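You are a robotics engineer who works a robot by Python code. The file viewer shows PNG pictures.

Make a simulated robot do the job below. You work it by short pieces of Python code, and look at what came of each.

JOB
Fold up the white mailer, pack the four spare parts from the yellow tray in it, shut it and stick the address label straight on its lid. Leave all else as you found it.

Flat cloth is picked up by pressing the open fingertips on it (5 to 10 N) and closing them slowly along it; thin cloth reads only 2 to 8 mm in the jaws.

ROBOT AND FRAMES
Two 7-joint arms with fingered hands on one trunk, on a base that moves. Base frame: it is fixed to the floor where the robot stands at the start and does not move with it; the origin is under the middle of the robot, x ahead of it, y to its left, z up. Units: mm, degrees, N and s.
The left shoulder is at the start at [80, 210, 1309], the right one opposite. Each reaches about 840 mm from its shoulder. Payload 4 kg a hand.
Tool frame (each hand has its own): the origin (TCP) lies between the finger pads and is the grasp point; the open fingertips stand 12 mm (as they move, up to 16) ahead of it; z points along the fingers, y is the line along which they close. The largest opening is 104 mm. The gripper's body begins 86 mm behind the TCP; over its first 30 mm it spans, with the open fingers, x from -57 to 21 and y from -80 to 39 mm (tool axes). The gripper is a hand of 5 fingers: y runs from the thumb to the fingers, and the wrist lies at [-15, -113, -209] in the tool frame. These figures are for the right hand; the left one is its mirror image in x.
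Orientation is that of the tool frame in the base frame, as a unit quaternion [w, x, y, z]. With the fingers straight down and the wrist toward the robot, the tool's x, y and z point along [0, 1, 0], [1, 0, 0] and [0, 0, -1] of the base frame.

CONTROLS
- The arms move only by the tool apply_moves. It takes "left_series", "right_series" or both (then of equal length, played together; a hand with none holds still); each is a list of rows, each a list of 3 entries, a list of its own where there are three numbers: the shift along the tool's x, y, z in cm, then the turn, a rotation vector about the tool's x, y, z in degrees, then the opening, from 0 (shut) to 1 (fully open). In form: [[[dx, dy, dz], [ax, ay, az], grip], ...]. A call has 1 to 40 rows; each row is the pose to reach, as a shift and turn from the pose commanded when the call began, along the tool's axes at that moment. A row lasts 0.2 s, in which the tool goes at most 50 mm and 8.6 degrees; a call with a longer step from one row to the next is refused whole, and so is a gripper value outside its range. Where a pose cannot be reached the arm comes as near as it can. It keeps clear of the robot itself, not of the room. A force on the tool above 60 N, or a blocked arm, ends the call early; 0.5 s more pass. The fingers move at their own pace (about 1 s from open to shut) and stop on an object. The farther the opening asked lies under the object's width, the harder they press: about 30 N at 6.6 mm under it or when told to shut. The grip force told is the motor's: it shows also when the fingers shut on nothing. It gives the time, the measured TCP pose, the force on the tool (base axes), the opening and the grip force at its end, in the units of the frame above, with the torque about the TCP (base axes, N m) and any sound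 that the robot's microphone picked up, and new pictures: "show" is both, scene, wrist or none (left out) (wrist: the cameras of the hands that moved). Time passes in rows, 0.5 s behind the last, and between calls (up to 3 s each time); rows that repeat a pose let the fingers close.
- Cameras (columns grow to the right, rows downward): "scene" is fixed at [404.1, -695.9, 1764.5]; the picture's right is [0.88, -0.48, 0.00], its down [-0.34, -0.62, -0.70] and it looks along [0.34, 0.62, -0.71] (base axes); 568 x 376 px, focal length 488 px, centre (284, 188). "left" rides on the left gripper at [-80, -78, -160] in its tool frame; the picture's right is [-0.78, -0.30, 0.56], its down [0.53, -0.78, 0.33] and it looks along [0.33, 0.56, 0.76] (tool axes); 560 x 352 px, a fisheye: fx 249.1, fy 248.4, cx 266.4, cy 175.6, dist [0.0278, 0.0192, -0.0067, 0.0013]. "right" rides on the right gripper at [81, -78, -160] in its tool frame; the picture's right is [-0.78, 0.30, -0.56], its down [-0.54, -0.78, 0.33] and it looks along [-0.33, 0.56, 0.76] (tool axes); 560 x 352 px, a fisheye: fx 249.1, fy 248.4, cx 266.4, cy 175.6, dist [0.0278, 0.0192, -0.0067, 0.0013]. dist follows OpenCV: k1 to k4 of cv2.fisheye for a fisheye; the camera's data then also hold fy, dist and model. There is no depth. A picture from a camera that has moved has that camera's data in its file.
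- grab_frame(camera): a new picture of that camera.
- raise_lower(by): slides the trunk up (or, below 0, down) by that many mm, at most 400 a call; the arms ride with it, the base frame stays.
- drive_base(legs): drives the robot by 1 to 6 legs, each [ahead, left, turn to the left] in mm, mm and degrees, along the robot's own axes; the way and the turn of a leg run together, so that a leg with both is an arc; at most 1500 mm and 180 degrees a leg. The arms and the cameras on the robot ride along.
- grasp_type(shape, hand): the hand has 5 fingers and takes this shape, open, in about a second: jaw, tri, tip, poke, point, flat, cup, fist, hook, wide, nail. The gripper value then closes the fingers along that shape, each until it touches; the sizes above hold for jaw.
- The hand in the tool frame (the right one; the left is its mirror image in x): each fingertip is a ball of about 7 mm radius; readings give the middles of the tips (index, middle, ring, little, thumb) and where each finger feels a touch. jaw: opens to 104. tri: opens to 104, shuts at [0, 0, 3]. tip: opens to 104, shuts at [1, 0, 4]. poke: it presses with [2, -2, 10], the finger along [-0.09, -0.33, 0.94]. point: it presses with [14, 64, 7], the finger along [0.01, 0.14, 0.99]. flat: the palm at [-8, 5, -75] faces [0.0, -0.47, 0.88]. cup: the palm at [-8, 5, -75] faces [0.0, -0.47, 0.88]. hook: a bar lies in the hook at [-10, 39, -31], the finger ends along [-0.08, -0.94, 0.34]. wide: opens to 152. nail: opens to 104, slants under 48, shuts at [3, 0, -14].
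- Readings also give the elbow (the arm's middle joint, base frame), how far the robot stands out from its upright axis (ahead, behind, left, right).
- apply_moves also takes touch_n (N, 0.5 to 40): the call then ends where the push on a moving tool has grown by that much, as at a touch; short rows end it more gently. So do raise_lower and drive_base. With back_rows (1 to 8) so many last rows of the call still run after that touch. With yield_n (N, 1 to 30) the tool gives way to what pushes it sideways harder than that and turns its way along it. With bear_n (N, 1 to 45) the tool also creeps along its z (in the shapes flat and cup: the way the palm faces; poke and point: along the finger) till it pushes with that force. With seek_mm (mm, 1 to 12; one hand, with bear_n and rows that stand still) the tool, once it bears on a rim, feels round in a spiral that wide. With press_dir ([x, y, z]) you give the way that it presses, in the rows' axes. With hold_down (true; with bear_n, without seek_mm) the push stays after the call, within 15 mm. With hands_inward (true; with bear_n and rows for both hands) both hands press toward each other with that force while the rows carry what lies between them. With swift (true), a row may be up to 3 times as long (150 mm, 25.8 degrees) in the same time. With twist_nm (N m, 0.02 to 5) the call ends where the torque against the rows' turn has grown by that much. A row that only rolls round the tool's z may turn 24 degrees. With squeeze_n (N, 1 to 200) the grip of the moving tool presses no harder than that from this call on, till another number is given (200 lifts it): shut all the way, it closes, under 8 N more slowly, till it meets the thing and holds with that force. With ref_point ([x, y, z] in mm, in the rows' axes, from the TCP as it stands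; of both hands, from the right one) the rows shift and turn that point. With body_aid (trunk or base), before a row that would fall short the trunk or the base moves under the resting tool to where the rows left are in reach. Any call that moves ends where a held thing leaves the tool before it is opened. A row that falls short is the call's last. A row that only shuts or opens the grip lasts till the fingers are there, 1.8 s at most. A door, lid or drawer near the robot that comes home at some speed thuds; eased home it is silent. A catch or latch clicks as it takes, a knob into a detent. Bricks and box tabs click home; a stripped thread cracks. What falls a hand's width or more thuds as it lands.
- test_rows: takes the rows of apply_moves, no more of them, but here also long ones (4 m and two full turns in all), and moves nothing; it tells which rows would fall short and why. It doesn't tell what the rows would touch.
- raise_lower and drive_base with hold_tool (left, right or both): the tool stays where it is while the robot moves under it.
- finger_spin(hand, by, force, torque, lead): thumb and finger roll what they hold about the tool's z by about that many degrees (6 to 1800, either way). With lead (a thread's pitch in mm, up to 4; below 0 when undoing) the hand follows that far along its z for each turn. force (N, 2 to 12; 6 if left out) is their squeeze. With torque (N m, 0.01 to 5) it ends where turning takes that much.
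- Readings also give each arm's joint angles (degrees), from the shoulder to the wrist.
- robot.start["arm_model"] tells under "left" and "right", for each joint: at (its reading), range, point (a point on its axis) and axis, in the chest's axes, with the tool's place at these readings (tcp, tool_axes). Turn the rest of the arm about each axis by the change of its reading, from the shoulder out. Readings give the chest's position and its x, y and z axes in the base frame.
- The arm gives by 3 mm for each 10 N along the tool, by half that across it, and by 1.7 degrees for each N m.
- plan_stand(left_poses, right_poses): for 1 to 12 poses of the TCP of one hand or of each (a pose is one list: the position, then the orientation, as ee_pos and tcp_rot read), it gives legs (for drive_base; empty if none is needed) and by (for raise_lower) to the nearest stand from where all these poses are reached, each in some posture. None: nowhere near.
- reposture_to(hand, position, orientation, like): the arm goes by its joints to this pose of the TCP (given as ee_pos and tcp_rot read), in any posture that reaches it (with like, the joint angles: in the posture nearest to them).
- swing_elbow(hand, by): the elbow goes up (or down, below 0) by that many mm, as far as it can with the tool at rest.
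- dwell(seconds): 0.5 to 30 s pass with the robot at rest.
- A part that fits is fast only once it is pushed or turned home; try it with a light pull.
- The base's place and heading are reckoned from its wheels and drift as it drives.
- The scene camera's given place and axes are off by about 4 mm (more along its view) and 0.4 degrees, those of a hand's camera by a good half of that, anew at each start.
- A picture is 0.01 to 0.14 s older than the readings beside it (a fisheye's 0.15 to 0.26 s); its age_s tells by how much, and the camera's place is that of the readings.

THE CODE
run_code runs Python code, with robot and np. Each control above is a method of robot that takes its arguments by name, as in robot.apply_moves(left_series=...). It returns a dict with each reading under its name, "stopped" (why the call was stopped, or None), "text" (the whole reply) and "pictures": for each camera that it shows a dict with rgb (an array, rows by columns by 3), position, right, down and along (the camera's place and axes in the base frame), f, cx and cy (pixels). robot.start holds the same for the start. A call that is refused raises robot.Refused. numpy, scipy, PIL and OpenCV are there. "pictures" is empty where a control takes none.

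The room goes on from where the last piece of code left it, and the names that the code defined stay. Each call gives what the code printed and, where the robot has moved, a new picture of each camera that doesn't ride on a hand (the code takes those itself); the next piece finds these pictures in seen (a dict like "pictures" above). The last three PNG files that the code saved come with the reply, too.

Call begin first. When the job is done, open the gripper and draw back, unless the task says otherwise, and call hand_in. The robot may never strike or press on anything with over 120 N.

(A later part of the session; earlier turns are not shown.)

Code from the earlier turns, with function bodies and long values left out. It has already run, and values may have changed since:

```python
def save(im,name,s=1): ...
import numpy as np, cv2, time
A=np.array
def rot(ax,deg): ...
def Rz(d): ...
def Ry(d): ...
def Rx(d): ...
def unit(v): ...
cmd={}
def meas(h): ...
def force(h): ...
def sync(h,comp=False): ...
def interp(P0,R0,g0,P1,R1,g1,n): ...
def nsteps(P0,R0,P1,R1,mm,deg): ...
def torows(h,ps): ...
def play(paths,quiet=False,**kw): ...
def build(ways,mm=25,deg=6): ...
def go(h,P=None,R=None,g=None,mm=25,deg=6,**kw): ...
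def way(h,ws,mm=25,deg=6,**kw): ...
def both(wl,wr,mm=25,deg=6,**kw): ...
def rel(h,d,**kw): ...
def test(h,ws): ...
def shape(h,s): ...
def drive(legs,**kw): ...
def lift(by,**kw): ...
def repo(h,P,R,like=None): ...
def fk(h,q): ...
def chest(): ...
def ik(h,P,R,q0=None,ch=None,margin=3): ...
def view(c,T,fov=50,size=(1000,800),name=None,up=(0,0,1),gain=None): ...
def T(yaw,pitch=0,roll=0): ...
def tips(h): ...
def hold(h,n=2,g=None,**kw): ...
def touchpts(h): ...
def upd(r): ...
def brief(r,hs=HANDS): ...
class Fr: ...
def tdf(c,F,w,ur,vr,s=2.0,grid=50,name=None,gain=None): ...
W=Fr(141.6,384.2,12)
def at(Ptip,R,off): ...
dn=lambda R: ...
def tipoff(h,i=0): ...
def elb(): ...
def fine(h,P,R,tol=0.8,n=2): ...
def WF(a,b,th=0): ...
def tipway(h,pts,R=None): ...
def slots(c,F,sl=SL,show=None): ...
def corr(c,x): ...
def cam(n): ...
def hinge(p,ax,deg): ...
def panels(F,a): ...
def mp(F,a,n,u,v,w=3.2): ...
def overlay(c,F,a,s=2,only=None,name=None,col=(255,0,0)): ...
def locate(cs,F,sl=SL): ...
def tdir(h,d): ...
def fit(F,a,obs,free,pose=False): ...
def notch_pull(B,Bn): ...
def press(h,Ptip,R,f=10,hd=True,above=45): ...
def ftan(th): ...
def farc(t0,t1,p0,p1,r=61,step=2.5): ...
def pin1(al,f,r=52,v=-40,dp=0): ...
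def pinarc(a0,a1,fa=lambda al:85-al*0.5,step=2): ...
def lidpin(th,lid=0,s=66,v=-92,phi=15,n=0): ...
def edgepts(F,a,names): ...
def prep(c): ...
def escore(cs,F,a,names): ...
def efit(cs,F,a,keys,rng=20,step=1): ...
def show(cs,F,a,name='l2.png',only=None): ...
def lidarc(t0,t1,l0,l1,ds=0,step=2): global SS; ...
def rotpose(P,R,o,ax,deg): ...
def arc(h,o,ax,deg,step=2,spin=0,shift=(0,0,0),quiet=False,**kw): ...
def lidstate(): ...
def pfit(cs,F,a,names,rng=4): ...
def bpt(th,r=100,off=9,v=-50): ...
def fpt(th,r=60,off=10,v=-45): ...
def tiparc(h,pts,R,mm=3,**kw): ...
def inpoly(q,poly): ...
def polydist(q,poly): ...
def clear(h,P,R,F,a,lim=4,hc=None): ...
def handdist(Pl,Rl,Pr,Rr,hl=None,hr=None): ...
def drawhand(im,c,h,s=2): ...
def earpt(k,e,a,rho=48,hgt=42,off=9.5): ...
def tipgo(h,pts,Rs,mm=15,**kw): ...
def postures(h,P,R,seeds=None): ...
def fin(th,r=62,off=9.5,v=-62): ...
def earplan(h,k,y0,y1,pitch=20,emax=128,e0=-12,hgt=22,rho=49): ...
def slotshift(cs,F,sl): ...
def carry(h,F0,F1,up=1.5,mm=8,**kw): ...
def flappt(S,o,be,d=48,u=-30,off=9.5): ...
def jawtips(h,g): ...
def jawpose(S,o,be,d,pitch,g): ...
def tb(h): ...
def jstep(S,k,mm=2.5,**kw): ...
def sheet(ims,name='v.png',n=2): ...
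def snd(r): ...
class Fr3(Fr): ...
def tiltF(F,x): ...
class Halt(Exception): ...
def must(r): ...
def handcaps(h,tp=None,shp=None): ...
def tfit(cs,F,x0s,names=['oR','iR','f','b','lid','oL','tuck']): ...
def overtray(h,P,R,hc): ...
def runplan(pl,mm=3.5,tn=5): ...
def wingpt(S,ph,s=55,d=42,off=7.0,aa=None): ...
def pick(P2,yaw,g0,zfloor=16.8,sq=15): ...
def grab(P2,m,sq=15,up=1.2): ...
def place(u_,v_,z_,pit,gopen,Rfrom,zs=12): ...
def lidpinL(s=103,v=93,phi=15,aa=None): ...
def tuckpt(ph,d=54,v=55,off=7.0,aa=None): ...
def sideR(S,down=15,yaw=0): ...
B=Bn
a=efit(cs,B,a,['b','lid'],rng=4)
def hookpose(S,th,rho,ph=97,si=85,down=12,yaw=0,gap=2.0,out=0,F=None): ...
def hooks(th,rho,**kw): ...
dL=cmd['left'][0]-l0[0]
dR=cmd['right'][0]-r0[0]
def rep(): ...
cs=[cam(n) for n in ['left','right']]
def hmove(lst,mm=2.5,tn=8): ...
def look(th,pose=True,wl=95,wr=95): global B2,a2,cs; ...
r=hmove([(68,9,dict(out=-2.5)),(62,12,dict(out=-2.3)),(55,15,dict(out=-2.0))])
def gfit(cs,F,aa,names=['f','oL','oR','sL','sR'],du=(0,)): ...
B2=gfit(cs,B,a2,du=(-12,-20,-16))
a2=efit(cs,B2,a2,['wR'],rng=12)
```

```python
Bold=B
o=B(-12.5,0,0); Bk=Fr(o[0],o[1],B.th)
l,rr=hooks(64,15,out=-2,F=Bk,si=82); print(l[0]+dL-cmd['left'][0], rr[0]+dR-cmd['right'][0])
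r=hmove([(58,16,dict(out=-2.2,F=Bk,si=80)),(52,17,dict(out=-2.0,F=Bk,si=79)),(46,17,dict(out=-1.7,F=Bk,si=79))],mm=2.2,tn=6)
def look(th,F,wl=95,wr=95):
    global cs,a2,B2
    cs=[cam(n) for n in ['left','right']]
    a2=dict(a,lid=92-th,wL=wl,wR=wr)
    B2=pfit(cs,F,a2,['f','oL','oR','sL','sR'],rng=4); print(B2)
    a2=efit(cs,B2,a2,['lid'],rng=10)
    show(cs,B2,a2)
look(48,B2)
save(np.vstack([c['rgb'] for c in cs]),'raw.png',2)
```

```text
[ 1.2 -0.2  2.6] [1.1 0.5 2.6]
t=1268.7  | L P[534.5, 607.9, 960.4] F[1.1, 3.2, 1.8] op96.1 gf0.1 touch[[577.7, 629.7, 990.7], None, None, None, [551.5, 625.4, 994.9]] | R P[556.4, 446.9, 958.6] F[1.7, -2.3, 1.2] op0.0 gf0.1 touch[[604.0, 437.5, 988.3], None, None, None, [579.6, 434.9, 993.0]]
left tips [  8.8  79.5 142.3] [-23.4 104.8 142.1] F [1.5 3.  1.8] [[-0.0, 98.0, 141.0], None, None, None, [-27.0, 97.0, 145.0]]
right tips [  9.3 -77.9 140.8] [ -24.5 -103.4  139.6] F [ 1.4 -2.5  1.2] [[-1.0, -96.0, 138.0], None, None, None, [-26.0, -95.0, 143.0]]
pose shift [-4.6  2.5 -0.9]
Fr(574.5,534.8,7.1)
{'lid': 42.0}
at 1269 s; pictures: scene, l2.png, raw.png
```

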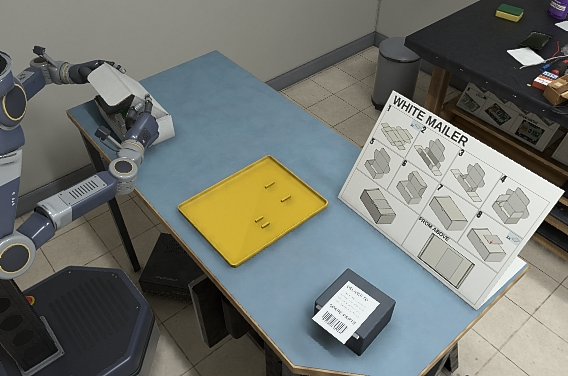

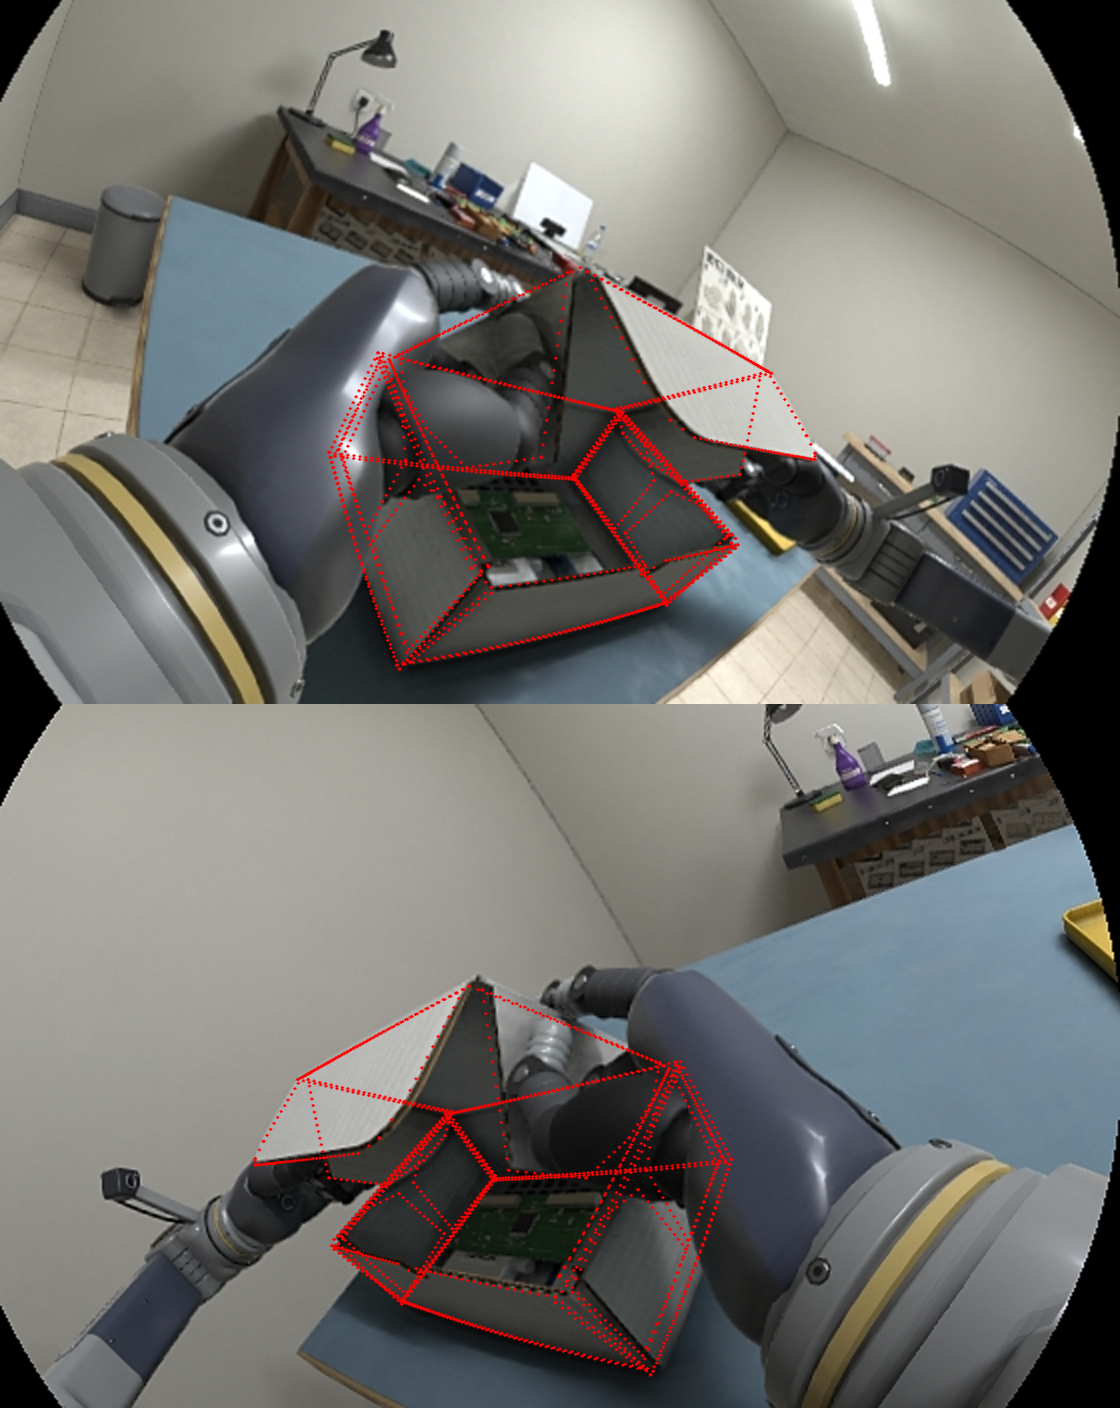

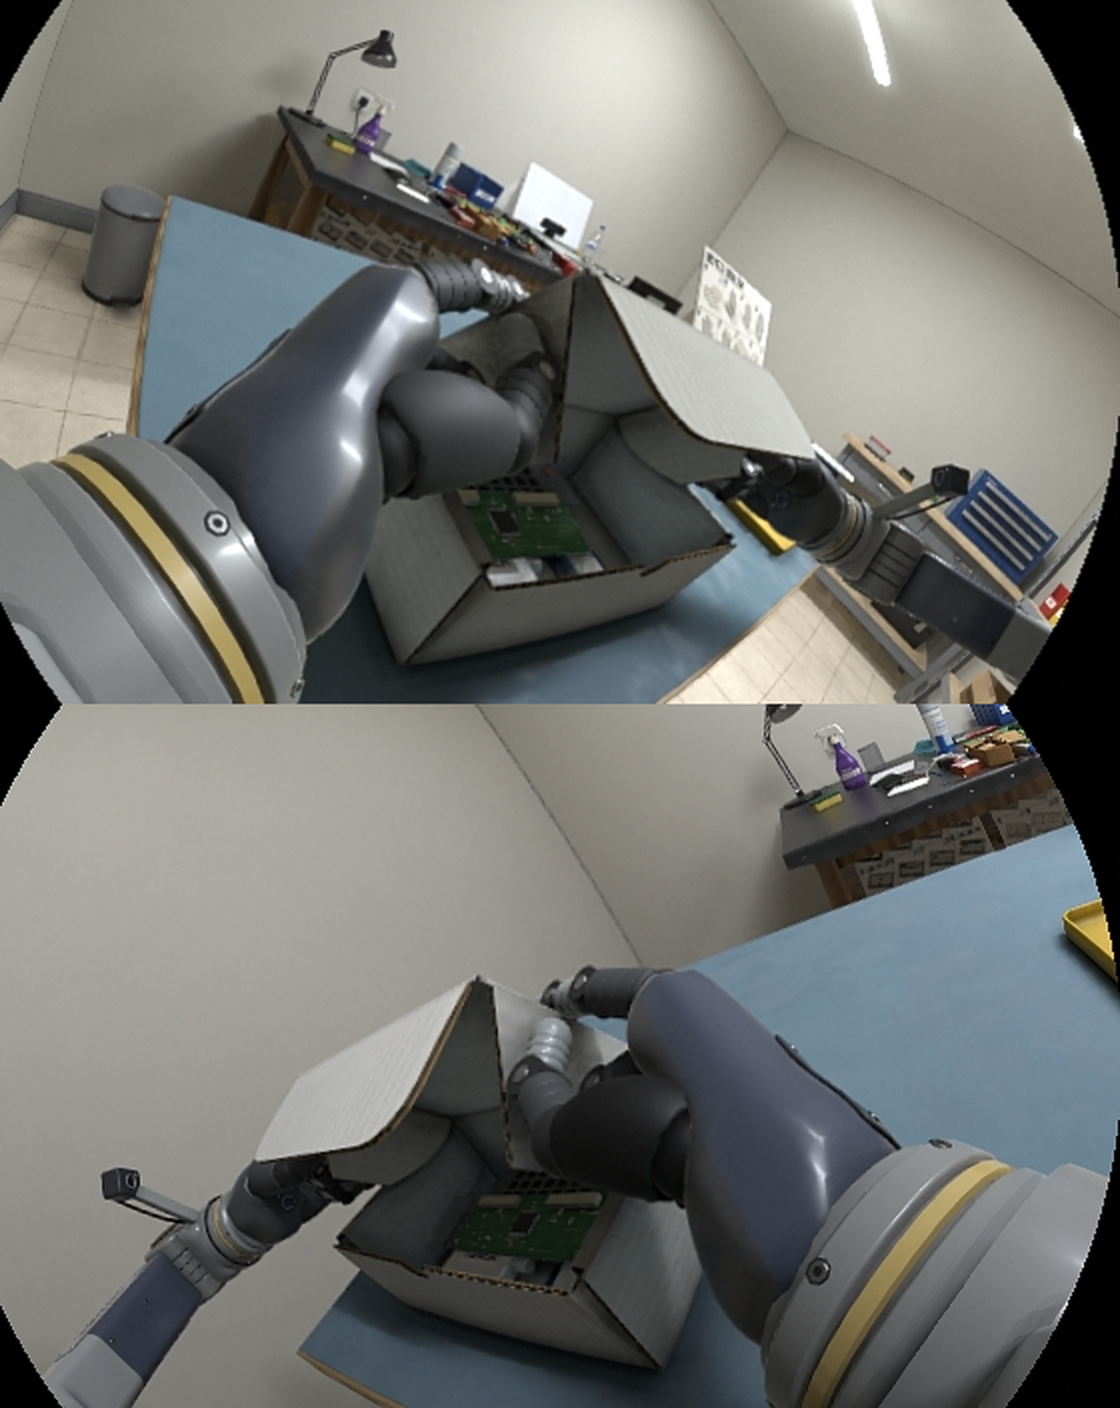

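```python
o=B(-14,0.8,0); Bk=Fr(o[0],o[1],B.th)
r=hmove([(41,17,dict(out=-2.2,F=Bk,si=79)),(36,15,dict(out=-1.5,F=Bk,si=79))],mm=2.2,tn=6); must(r)
r=hmove([(30,12,dict(out=2,F=Bk,si=79)),(22,9,dict(out=4,F=Bk,si=79))],mm=2.2,tn=6)
look(25,B2,wl=90,wr=90)
save(np.vstack([c['rgb'] for c in cs]),'raw.png',2)
```

```text
t=1271.2  | L P[521.0, 606.9, 952.7] F[2.2, 2.7, 3.8] op0.0 gf0.1 touch[[567.9, 627.9, 981.0], None, None, None, [539.3, 624.7, 986.3]] | R P[544.0, 444.8, 952.0] F[0.1, -4.2, 0.7] op0.0 gf0.0 touch[[594.0, 436.5, 979.4], None, None, None, [567.5, 433.2, 985.0]]
left tips [ -2.   79.9 132.4] [-35.8 105.6 133.6] F [2.6 2.4 3.8] [[-10.0, 97.0, 131.0], None, None, None, [-39.0, 98.0, 136.0]]
right tips [ -2.3 -78.  132.4] [ -35.9 -102.8  131.7] F [-0.5 -4.2  0.7] [[-11.0, -96.0, 129.0], None, None, None, [-38.0, -95.0, 135.0]]
t=1273.6  | L P[505.9, 610.2, 941.0] F[1.9, -1.4, 2.7] op0.0 gf0.1 touch[[562.1, 617.6, 960.7], None, None, None, None] | R P[529.5, 436.1, 942.8] F[-0.4, 0.5, 0.3] op96.0 gf0.0 touch[[586.3, 446.1, 960.7], None, None, None, None]
left tips [-13.7  84.7 114.5] [-48.9 111.5 119. ] F [ 1.7 -1.7  2.7] [[-18.0, 88.0, 111.0], None, None, None, None]
right tips [-14.9 -84.4 116.9] [ -48.4 -109.2  119.9] F [-0.3  0.6  0.3] [[-17.0, -85.0, 111.0], None, None, None, None]
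pose shift [-4.4  0.6 -0. ]
Fr(570.0,534.9,7.1)
{'lid': 64.0}
at 1274 s; pictures: scene, l2.png, raw.png
```

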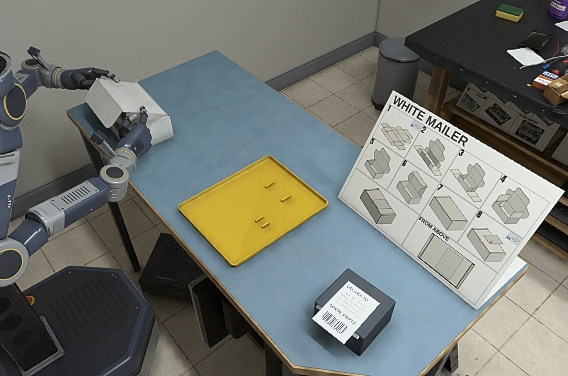

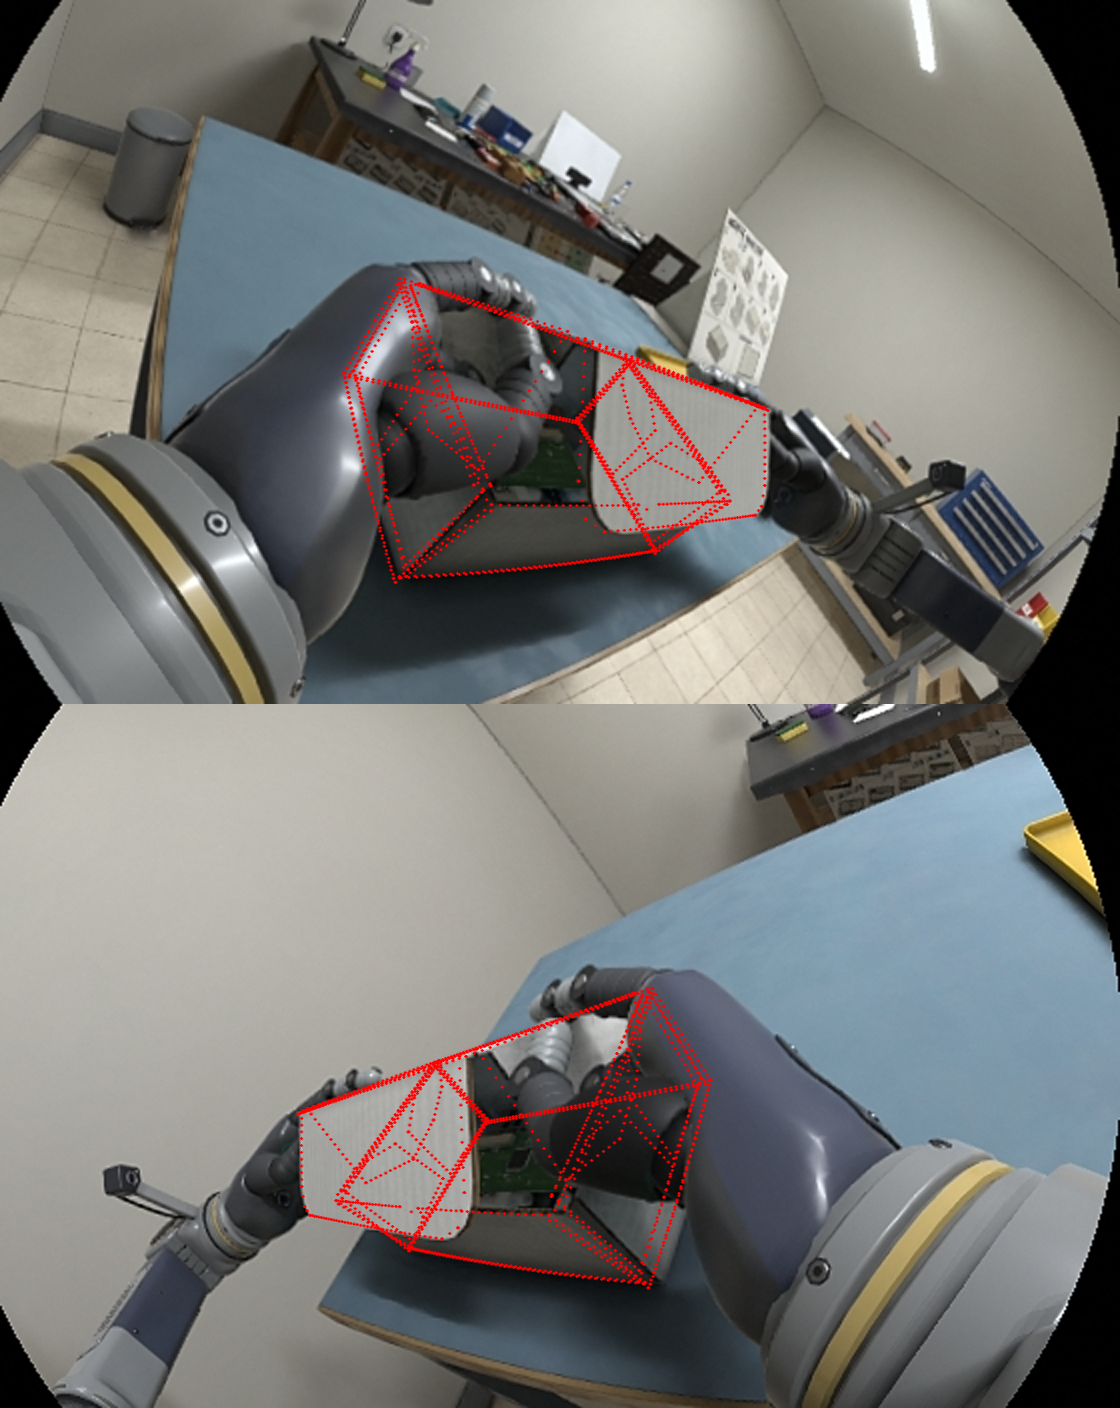

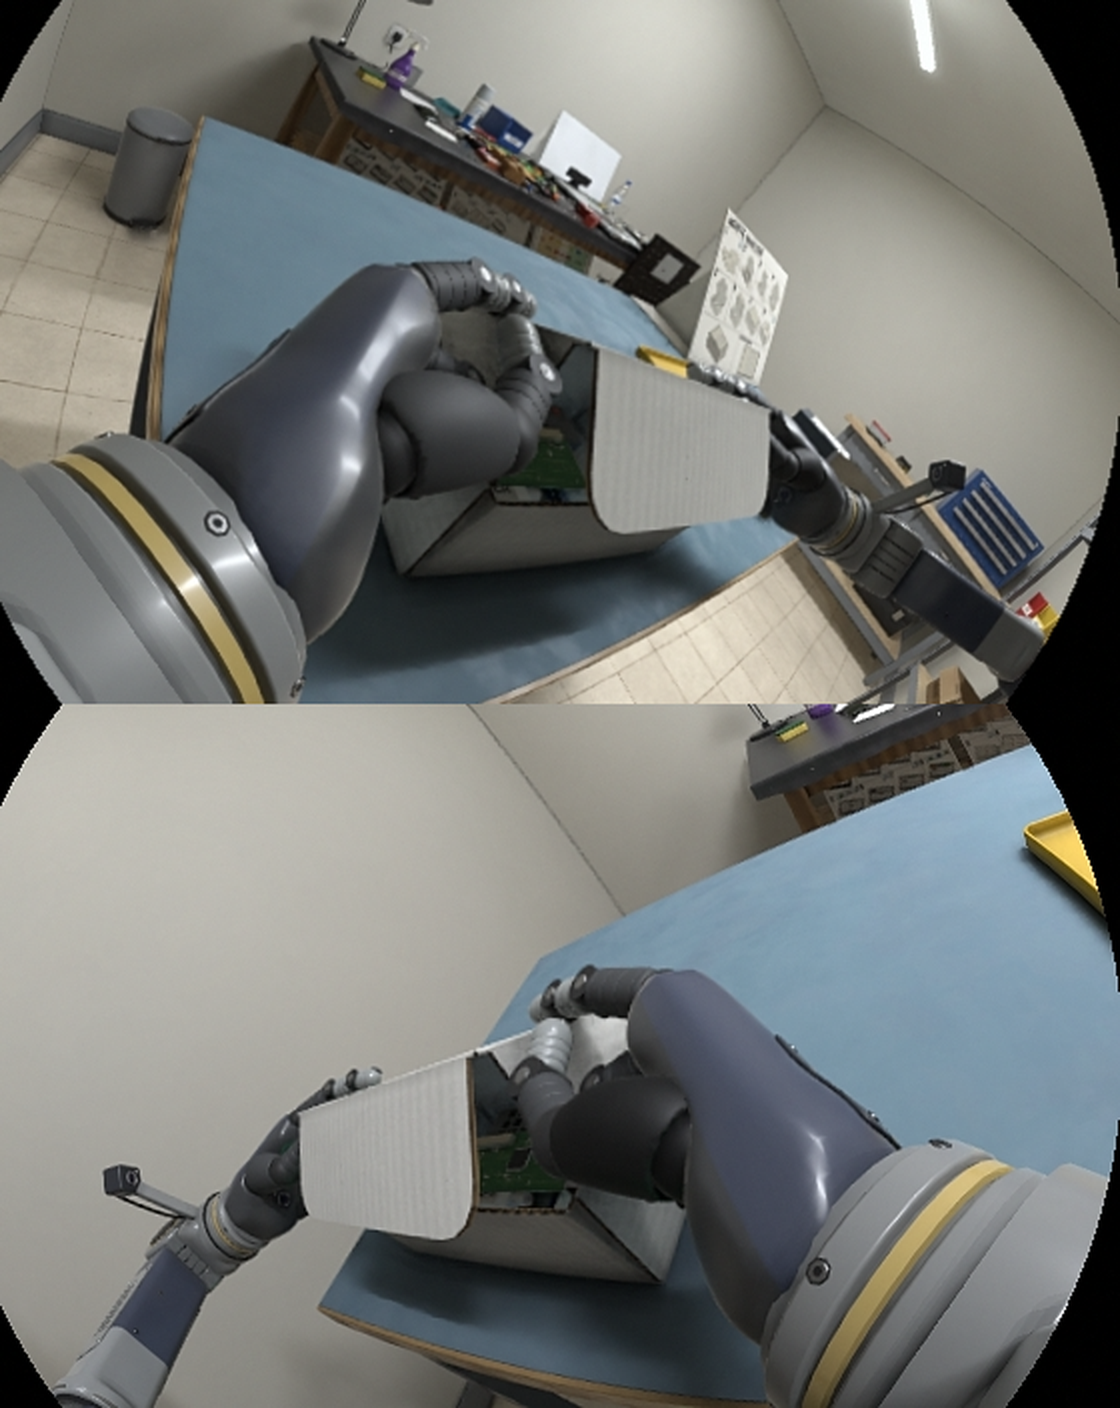

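```python
B=B2; a=dict(a,lid=64,wL=90,wR=90)
h='right'
r=go(h,cmd[h][0]+B.R@A([0,-10,14]),cmd[h][1],mm=4); must(r)
r=go(h,cmd[h][0]+B.R@A([0,-50,45]),cmd[h][1],mm=12); must(r)
def lidpt(th,s,v,off=7.0,F=None): return mp(F or B,dict(a,lid=180-a['b']-th),'lid',140.5+s,v,-off)
RLc=cmd['left'][1].copy()
print(B.inv(tips('left')[0]),B.inv(lidpt(27,78,85)))
r=tiparc('left',[lidpt(31,80,85),lidpt(38,82,85)],[RLc]*2,mm=2,touch_n=6)
r=hold('left',5)
look(36,B,wl=90,wr=90)
```

```text
t=1275.2  | R P[531.7, 428.3, 955.2] F[-0.3, 1.1, 0.1] op96.0 gf0.1
t=1276.9  | R P[537.5, 377.0, 999.0] F[-0.3, 0.6, 0.7] op96.0 gf0.1
[  6.2  81.6 112.2] [  3.7  85.  119.4]
left tip [ 12.4  86.7 134.3] F [-0.1  0.1  0. ] touch None
t=1281.5  | L P[511.5, 616.6, 961.1] F[0.6, -0.3, 0.1] op0.0 gf0.1
    left_mean force: [-0.03, -0.18, 0.34]
    right_mean force: [0.1, -0.05, 0.2]
pose shift [1.3 4.7 0.9]
Fr(570.8,539.7,8.0)
{'lid': 54.0}
at 1282 s; pictures: scene, l2.png
```

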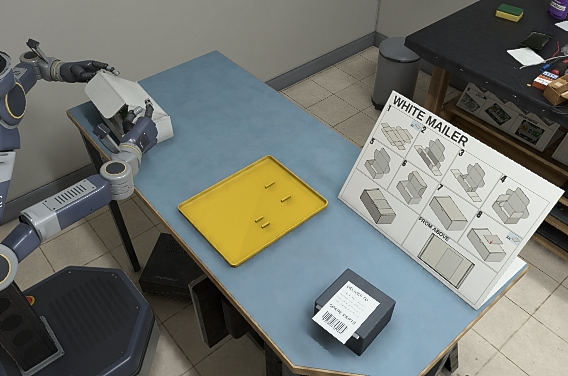

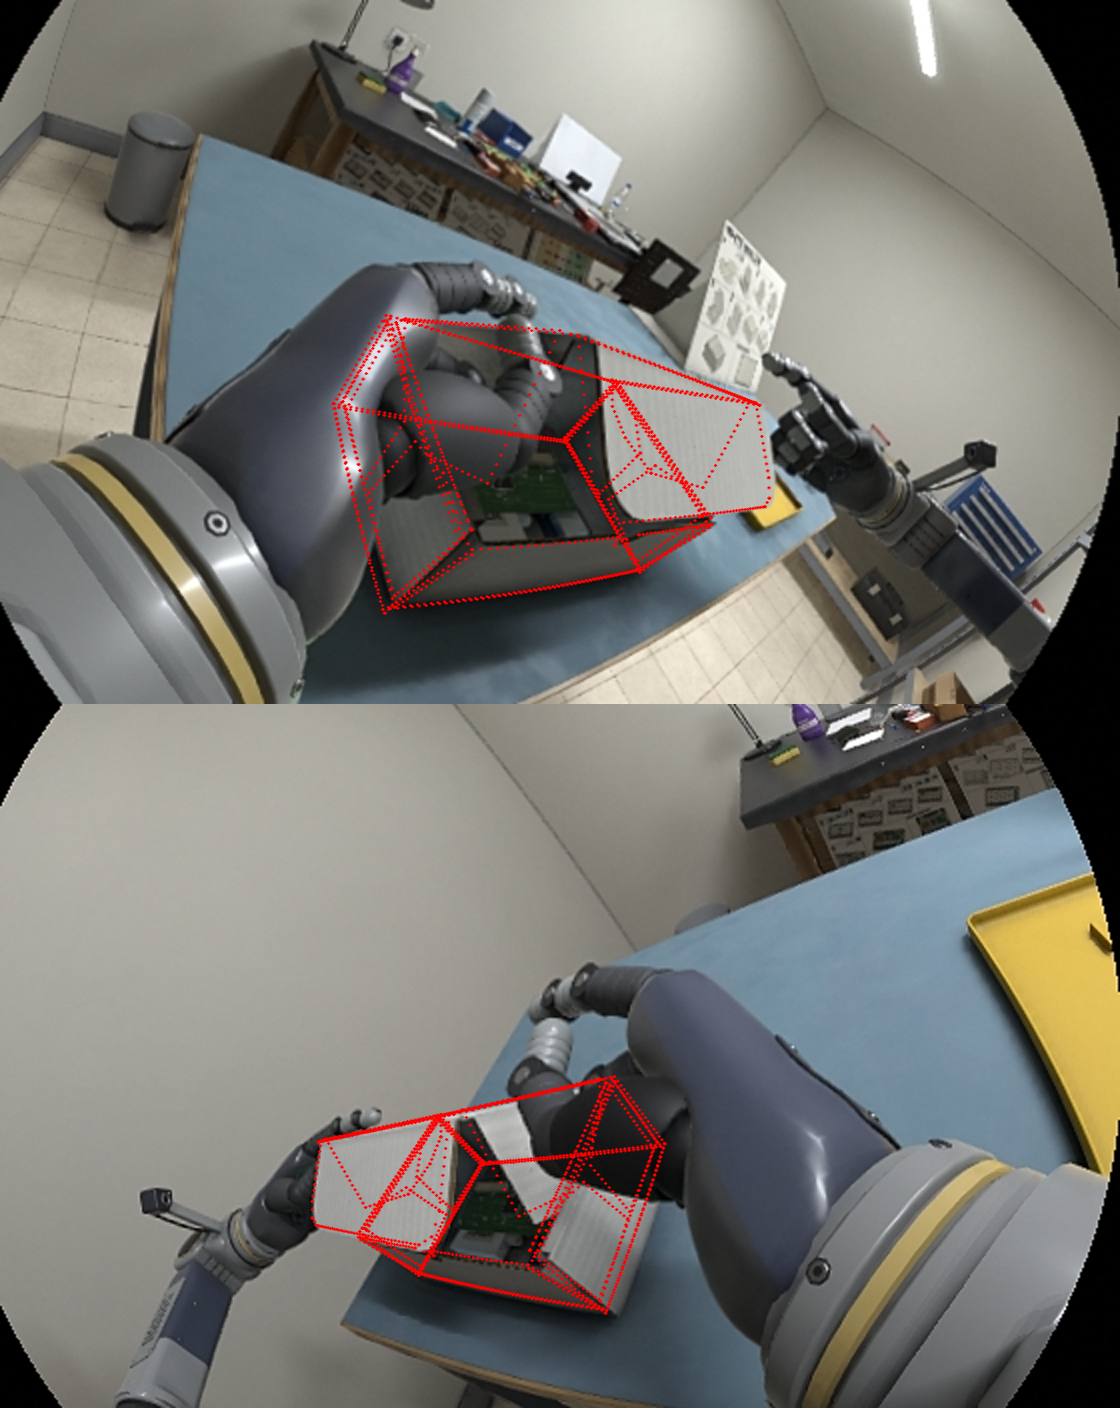

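```python
B=Fr(570.3,536.5,7.5); a=dict(a,lid=55)
offR=tipoff('right')
Rt=B.T(35,15)
def tpt(th,ph,d=45,v=15,off=7.0): return mp(B,dict(a,lid=180-a['b']-th,tuck=ph),'tuck',270+d,v,-off)
print(B.inv(tpt(37,66)),B.inv(tpt(35,101)),B.inv(tpt(26,98,d=40)))
P1=at(B(-60,-150,200),Rt,offR); P2=at(tpt(37,66,off=40),Rt,offR)
print(handdist(*cmd['left'][:2],P2,Rt),handdist(*cmd['left'][:2],at(tpt(30,101),Rt,offR),Rt))
test(h,[(P1,Rt),(P2,Rt),(at(tpt(35,101),Rt,offR),Rt),(at(tpt(26,98,d=40),Rt,offR),Rt)])
r=way(h,[(P1,Rt),(P2+A([0,0,15]),Rt),(P2,Rt)],mm=14,deg=5); must(r)
cs=[cam(n) for n in ['left','right']]
B2=pfit(cs,B,a,['f','oL','oR','sL','sR','lid','tuck'],rng=4); print(B2)
a2=efit(cs,B2,a,['lid','tuck'],rng=5)
show(cs,B2,a2); elb()
```

```text
[-78.1  15.  139.9] [-63.5  15.  112.8] [-68.2  15.   97.5]
(97, 't1', 'f02') (90, 't1', 'f01')
right hand would fall short: row 1, 2, 3, 4 (row 1: the arm would meet the robot's body; short by 16.0 mm and 17.0 degrees; another posture of the arm reaches the last pose; with body_aid the robot looks for a place from which the rows are in reach)
right fingertips at the last pose, as now bent (base frame): [[500.0, 544.0, 947.0], [457.0, 471.0, 983.0], [464.0, 457.0, 988.0], [471.0, 447.0, 992.0], [471.0, 521.0, 964.0]]
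!! off by [  63.8 -150.5   22. ]
t=1284.8  | R P[504.7, 338.2, 1024.3] F[-0.2, 0.1, 0.1] op96.0 gf0.1
    right hand out of reach, approached as far as the arm can: row 14 (row 14: the arm would meet the robot's body; short by 6.0 mm and 7.0 degrees)
pose shift [ 2.2 -2.7 -0.5]
Fr(572.9,534.1,7.0)
{'lid': 52.0, 'tuck': 66.0}
elbows [array([ 87., 161., 103.]), array([  -8., -423.,  215.])]
at 1285 s; pictures: scene, l2.png
```

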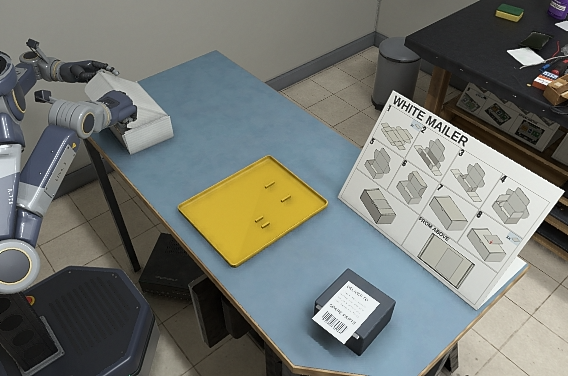

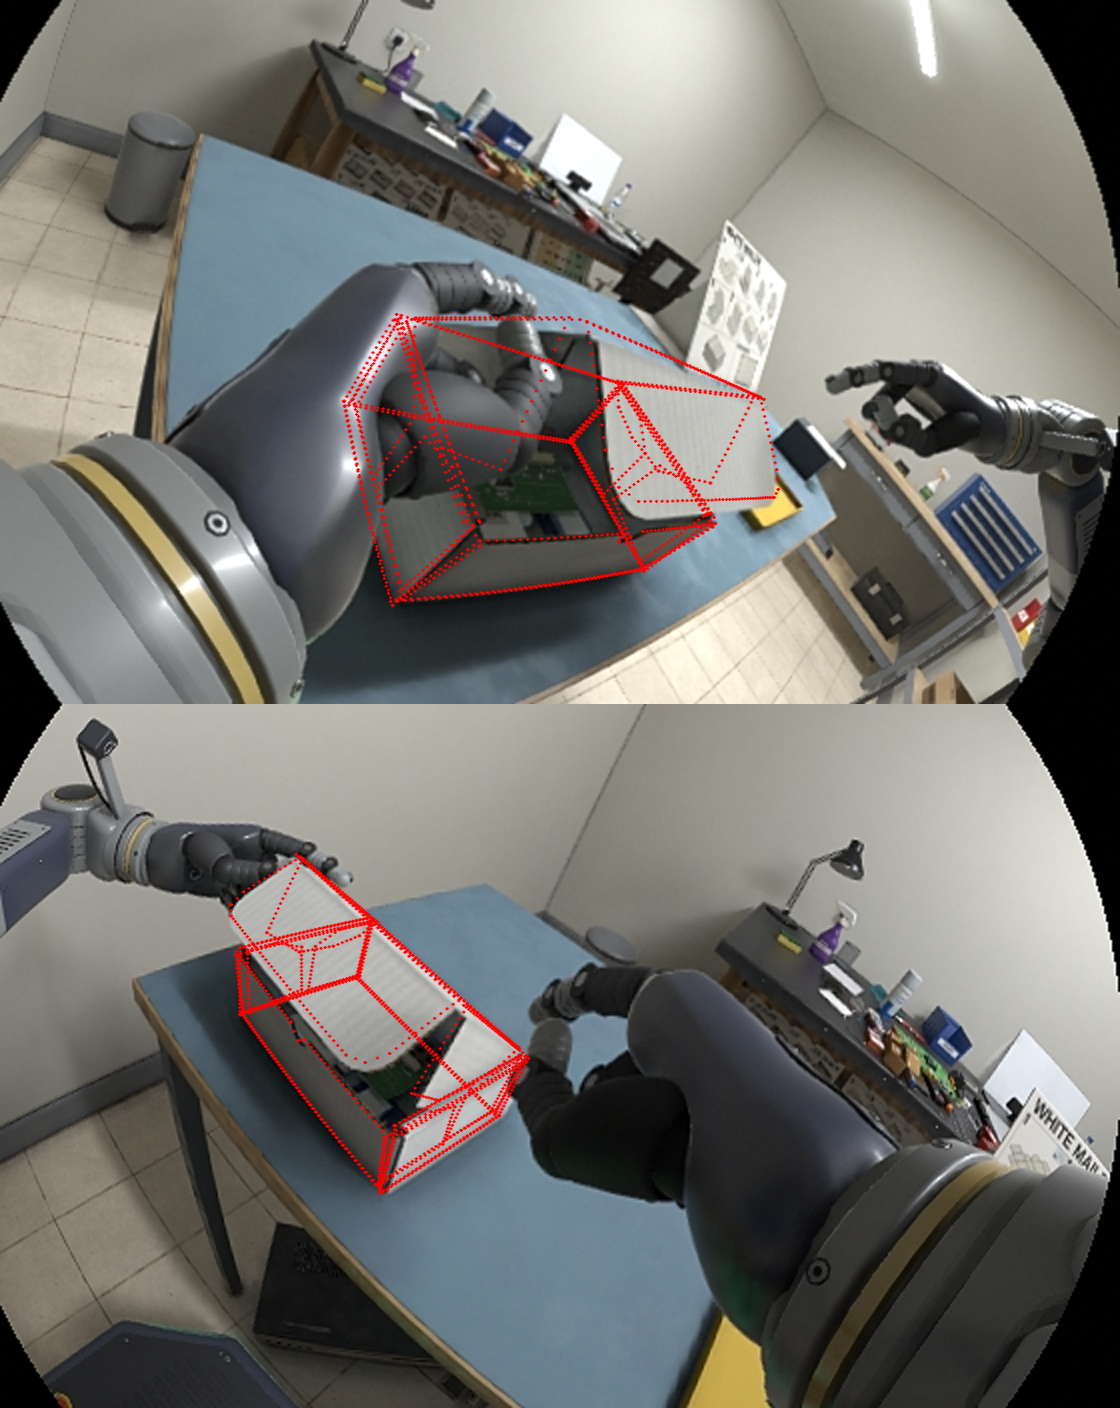

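```python
sync('right')
r=go('left',cmd['left'][0]+B.R@A([6,12,16]),cmd['left'][1],mm=5); must(r)
r=drive([[-90,0,0]],hold_tool='both')
print(r['stopped'])
sync('left'); sync('right')
test(h,[(P1,Rt),(P2,Rt),(at(tpt(35,101),Rt,offR),Rt),(at(tpt(26,98,d=40),Rt,offR),Rt)]);
```

```text
t=1286.3  | L P[515.7, 628.8, 978.2] F[0.3, 0.1, 0.2] op0.0 gf0.0
t=1288.8  | L P[515.9, 628.1, 976.5] F[-0.6, 0.1, -0.2] op0.0 gf0.1 | R P[504.5, 340.8, 1023.3] F[0.1, -0.1, 0.0] op96.0 gf0.0
base [74.4, 371.7, 11.8]
None
right hand would fall short: row 2, 3, 4 (row 2: joint 1 at its end (1 is at the shoulder); short by 160.0 mm and 0.0 degrees; another posture of the arm reaches the last pose; with body_aid the robot looks for a place from which the rows are in reach)
right fingertips at the last pose, as now bent (base frame): [[502.0, 542.0, 948.0], [458.0, 469.0, 985.0], [465.0, 455.0, 990.0], [473.0, 445.0, 994.0], [473.0, 519.0, 966.0]]
at 1289 s; pictures: scene
```

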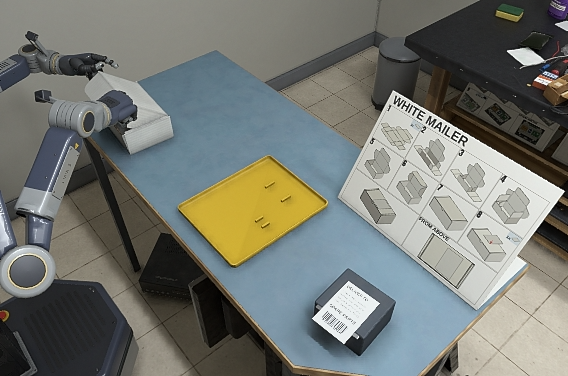

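```python
Pf=W(380,-380,260); Rf=W.T(20,10)
print(test(h,[(Pf,Rf)])['text'][:100])
r=go(h,Pf,Rf,mm=22); must(r)
print(r['right_joint angles'])
r=repo(h,Pf,Rf,like=[80,30,-65,105,58,-85,-42])
print(r['right_joint angles']); elb()
test(h,[(P1,Rt),(P2,Rt),(at(tpt(35,101),Rt,offR),Rt),(at(tpt(26,98,d=40),Rt,offR),Rt)]);
```

```text
every row is in reach
right fingertips at the last pose, as now bent (base frame): [[638.0, 135.0, 1122.0], [584.0, 73.0, 1166.0], [589.0, 58.0, 1171.0], [595.0, 47.0, 1175.0], [606.0, 118.0, 1143.0]]
every row is in reach
right fingertips at the last pose, as now bent (base frame): [[638.0, 135.0, 1
t=1291.9  | R P[593.3, 88.9, 1111.0] F[0.6, 0.1, -0.3] op96.0 gf0.1
[-93.0, -64.5, 124.5, 105.1, 81.9, -81.6, -13.9]
Traceback (most recent call last):
  File "code166", line 5, in <module>
    r=repo(h,Pf,Rf,like=[80,30,-65,105,58,-85,-42])
Refused: it found no way there; nothing moved
at 1292 s; pictures: scene
```

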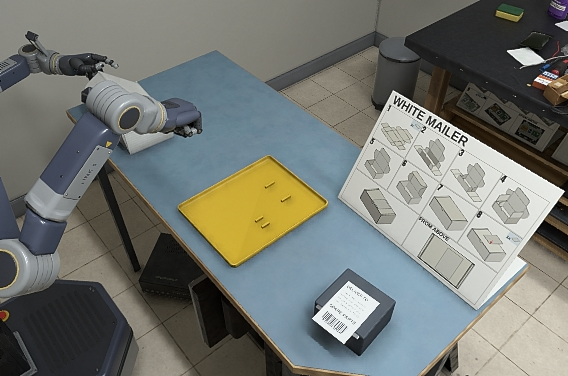

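```python
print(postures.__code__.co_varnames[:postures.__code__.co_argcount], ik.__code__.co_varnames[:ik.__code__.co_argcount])
Pf=W(500,-300,150); Rf=W.T(5,40)
print(test(h,[(Pf,Rf)])['text'][:100])
r=go(h,Pf,Rf,mm=22); must(r)
print(r['right_joint angles']); elb()
r=robot.swing_elbow(hand='right',by=-200); print(r['right_joint angles'], r['right_elbow'])
try: print(postures(h,Pf,Rf))
except Exception as e: print(e)
```

```text
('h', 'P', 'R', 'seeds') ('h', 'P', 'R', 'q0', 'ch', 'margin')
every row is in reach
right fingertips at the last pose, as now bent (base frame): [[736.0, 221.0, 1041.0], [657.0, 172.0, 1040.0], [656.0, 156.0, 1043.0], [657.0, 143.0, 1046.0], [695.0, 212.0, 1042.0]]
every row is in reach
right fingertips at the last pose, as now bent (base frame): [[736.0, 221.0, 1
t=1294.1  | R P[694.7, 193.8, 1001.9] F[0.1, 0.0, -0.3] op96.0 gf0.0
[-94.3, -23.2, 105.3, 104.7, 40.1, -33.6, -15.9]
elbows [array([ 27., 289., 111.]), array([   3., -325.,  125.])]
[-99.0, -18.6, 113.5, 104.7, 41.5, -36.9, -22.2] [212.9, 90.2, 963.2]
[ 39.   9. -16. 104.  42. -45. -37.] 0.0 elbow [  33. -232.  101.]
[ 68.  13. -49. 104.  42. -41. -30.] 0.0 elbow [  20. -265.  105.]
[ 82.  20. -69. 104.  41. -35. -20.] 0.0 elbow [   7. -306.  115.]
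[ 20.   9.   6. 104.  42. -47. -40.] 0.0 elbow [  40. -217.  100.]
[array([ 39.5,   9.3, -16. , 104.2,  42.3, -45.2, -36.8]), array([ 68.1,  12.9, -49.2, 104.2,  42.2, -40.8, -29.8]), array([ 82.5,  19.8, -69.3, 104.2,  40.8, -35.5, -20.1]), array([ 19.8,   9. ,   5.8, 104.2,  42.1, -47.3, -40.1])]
at 1295 s; pictures: scene
```

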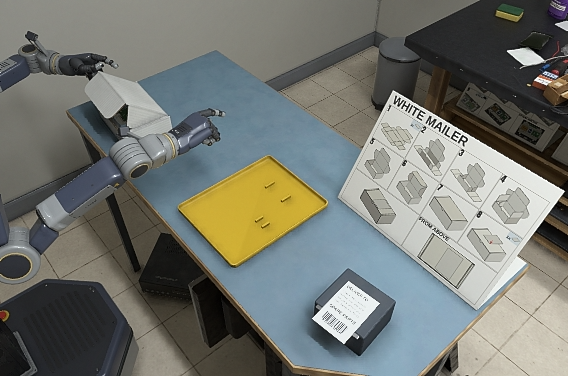

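```python
try:
    r=repo(h,Pf,Rf,like=[68,13,-49,104,42,-41,-30]); print(r['right_joint angles'])
except Exception as e: print(e)
elb()
test(h,[(P1,Rt),(P2,Rt),(at(tpt(35,101),Rt,offR),Rt),(at(tpt(26,98,d=40),Rt,offR),Rt)]);
```

```text
t=1300.3  | R P[693.6, 194.7, 998.5] F[0.6, 0.3, -0.5] op96.0 gf0.0
[65.3, 11.8, -45.5, 104.7, 42.3, -41.6, -31.0]
elbows [array([ 24., 289., 112.]), array([  22., -257.,  101.])]
every row is in reach
right fingertips at the last pose, as now bent (base frame): [[501.0, 543.0, 947.0], [457.0, 470.0, 984.0], [464.0, 456.0, 989.0], [472.0, 447.0, 993.0], [472.0, 520.0, 965.0]]
at 1300 s; pictures: scene
```

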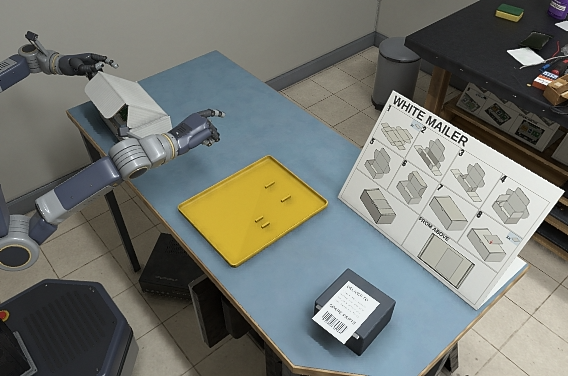

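```python
r=way(h,[(P1,Rt)],mm=16,deg=5); must(r)
cA=cam('right')
r=way(h,[(P2+A([0,0,15]),Rt),(P2,Rt)],mm=14,deg=5); must(r)
print(r['right_joint angles'])
cs=[cam(n) for n in ['left','right']]
save(np.vstack([c['rgb'] for c in cs+[cA]]),'raw.png',2)
show(cs+[cA],B,a)
```

```text
t=1304.7  | R P[496.5, 329.5, 1033.6] F[0.1, 1.3, -0.2] op96.0 gf0.0
t=1308.1  | R P[441.9, 489.1, 1002.2] F[0.3, 0.1, -0.9] op96.0 gf0.1
[18.6, 21.4, -69.8, 125.6, -2.2, -85.2, 27.6]
at 1308 s; pictures: scene
```

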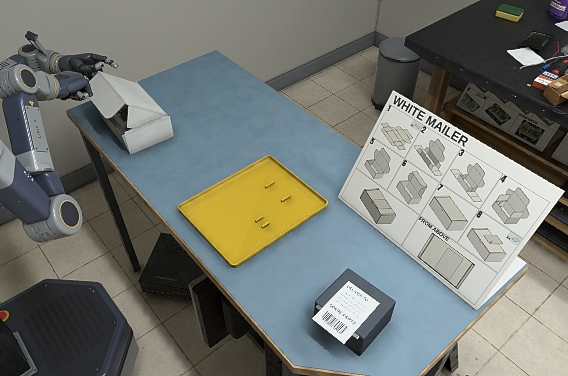

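```python
show(cs,B,a)
show([cA],B,a,name='l.png')
```

```text
at 1308 s; pictures: l2.png, l.png
```

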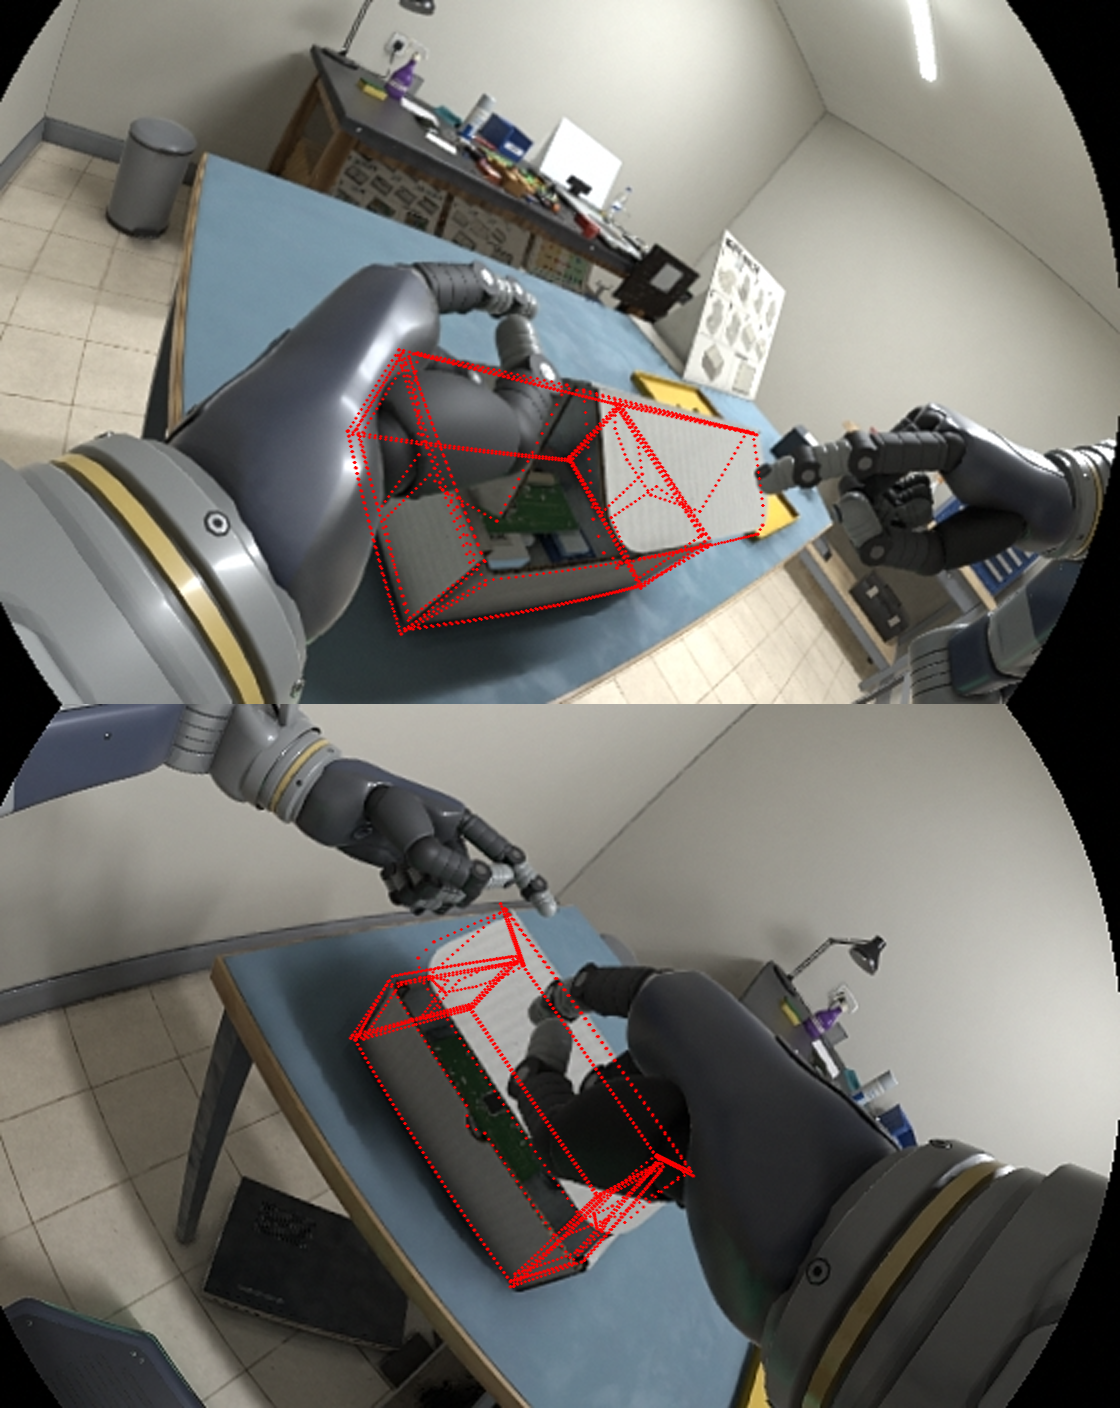

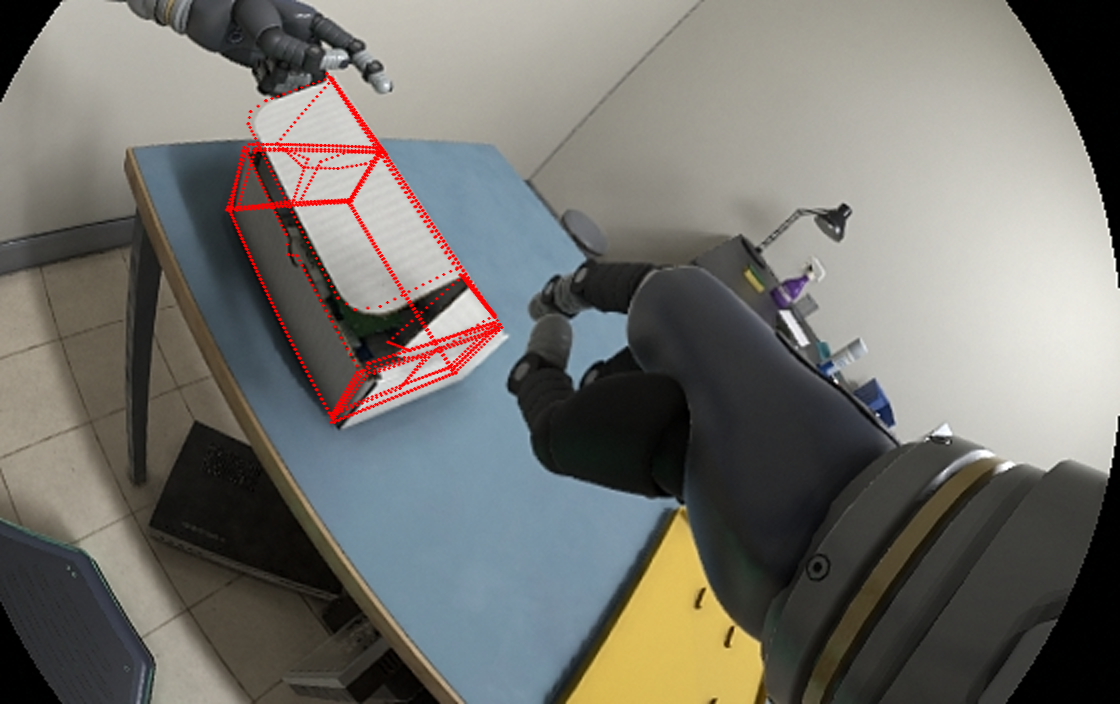

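```python
o=B(0,-6,0); B2=Fr(o[0],o[1],B.th)
B2=pfit(cs+[cA],B2,a,['f','oL','oR','sL','sR','tuck'],rng=3); print(B2)
a2=efit(cs+[cA],B2,a,['lid','tuck'],rng=4)
a2=efit(cs+[cA],B2,a2,['f'],rng=4)
show(cs,B2,a2); show([cA],B2,a2,name='l.png')
```

```text
pose shift [2.2 0.7 0.1]
Fr(573.2,531.5,7.6)
{'lid': 54.0, 'tuck': 68.0}
{'f': 84.0}
at 1308 s; pictures: l2.png, l.png
```

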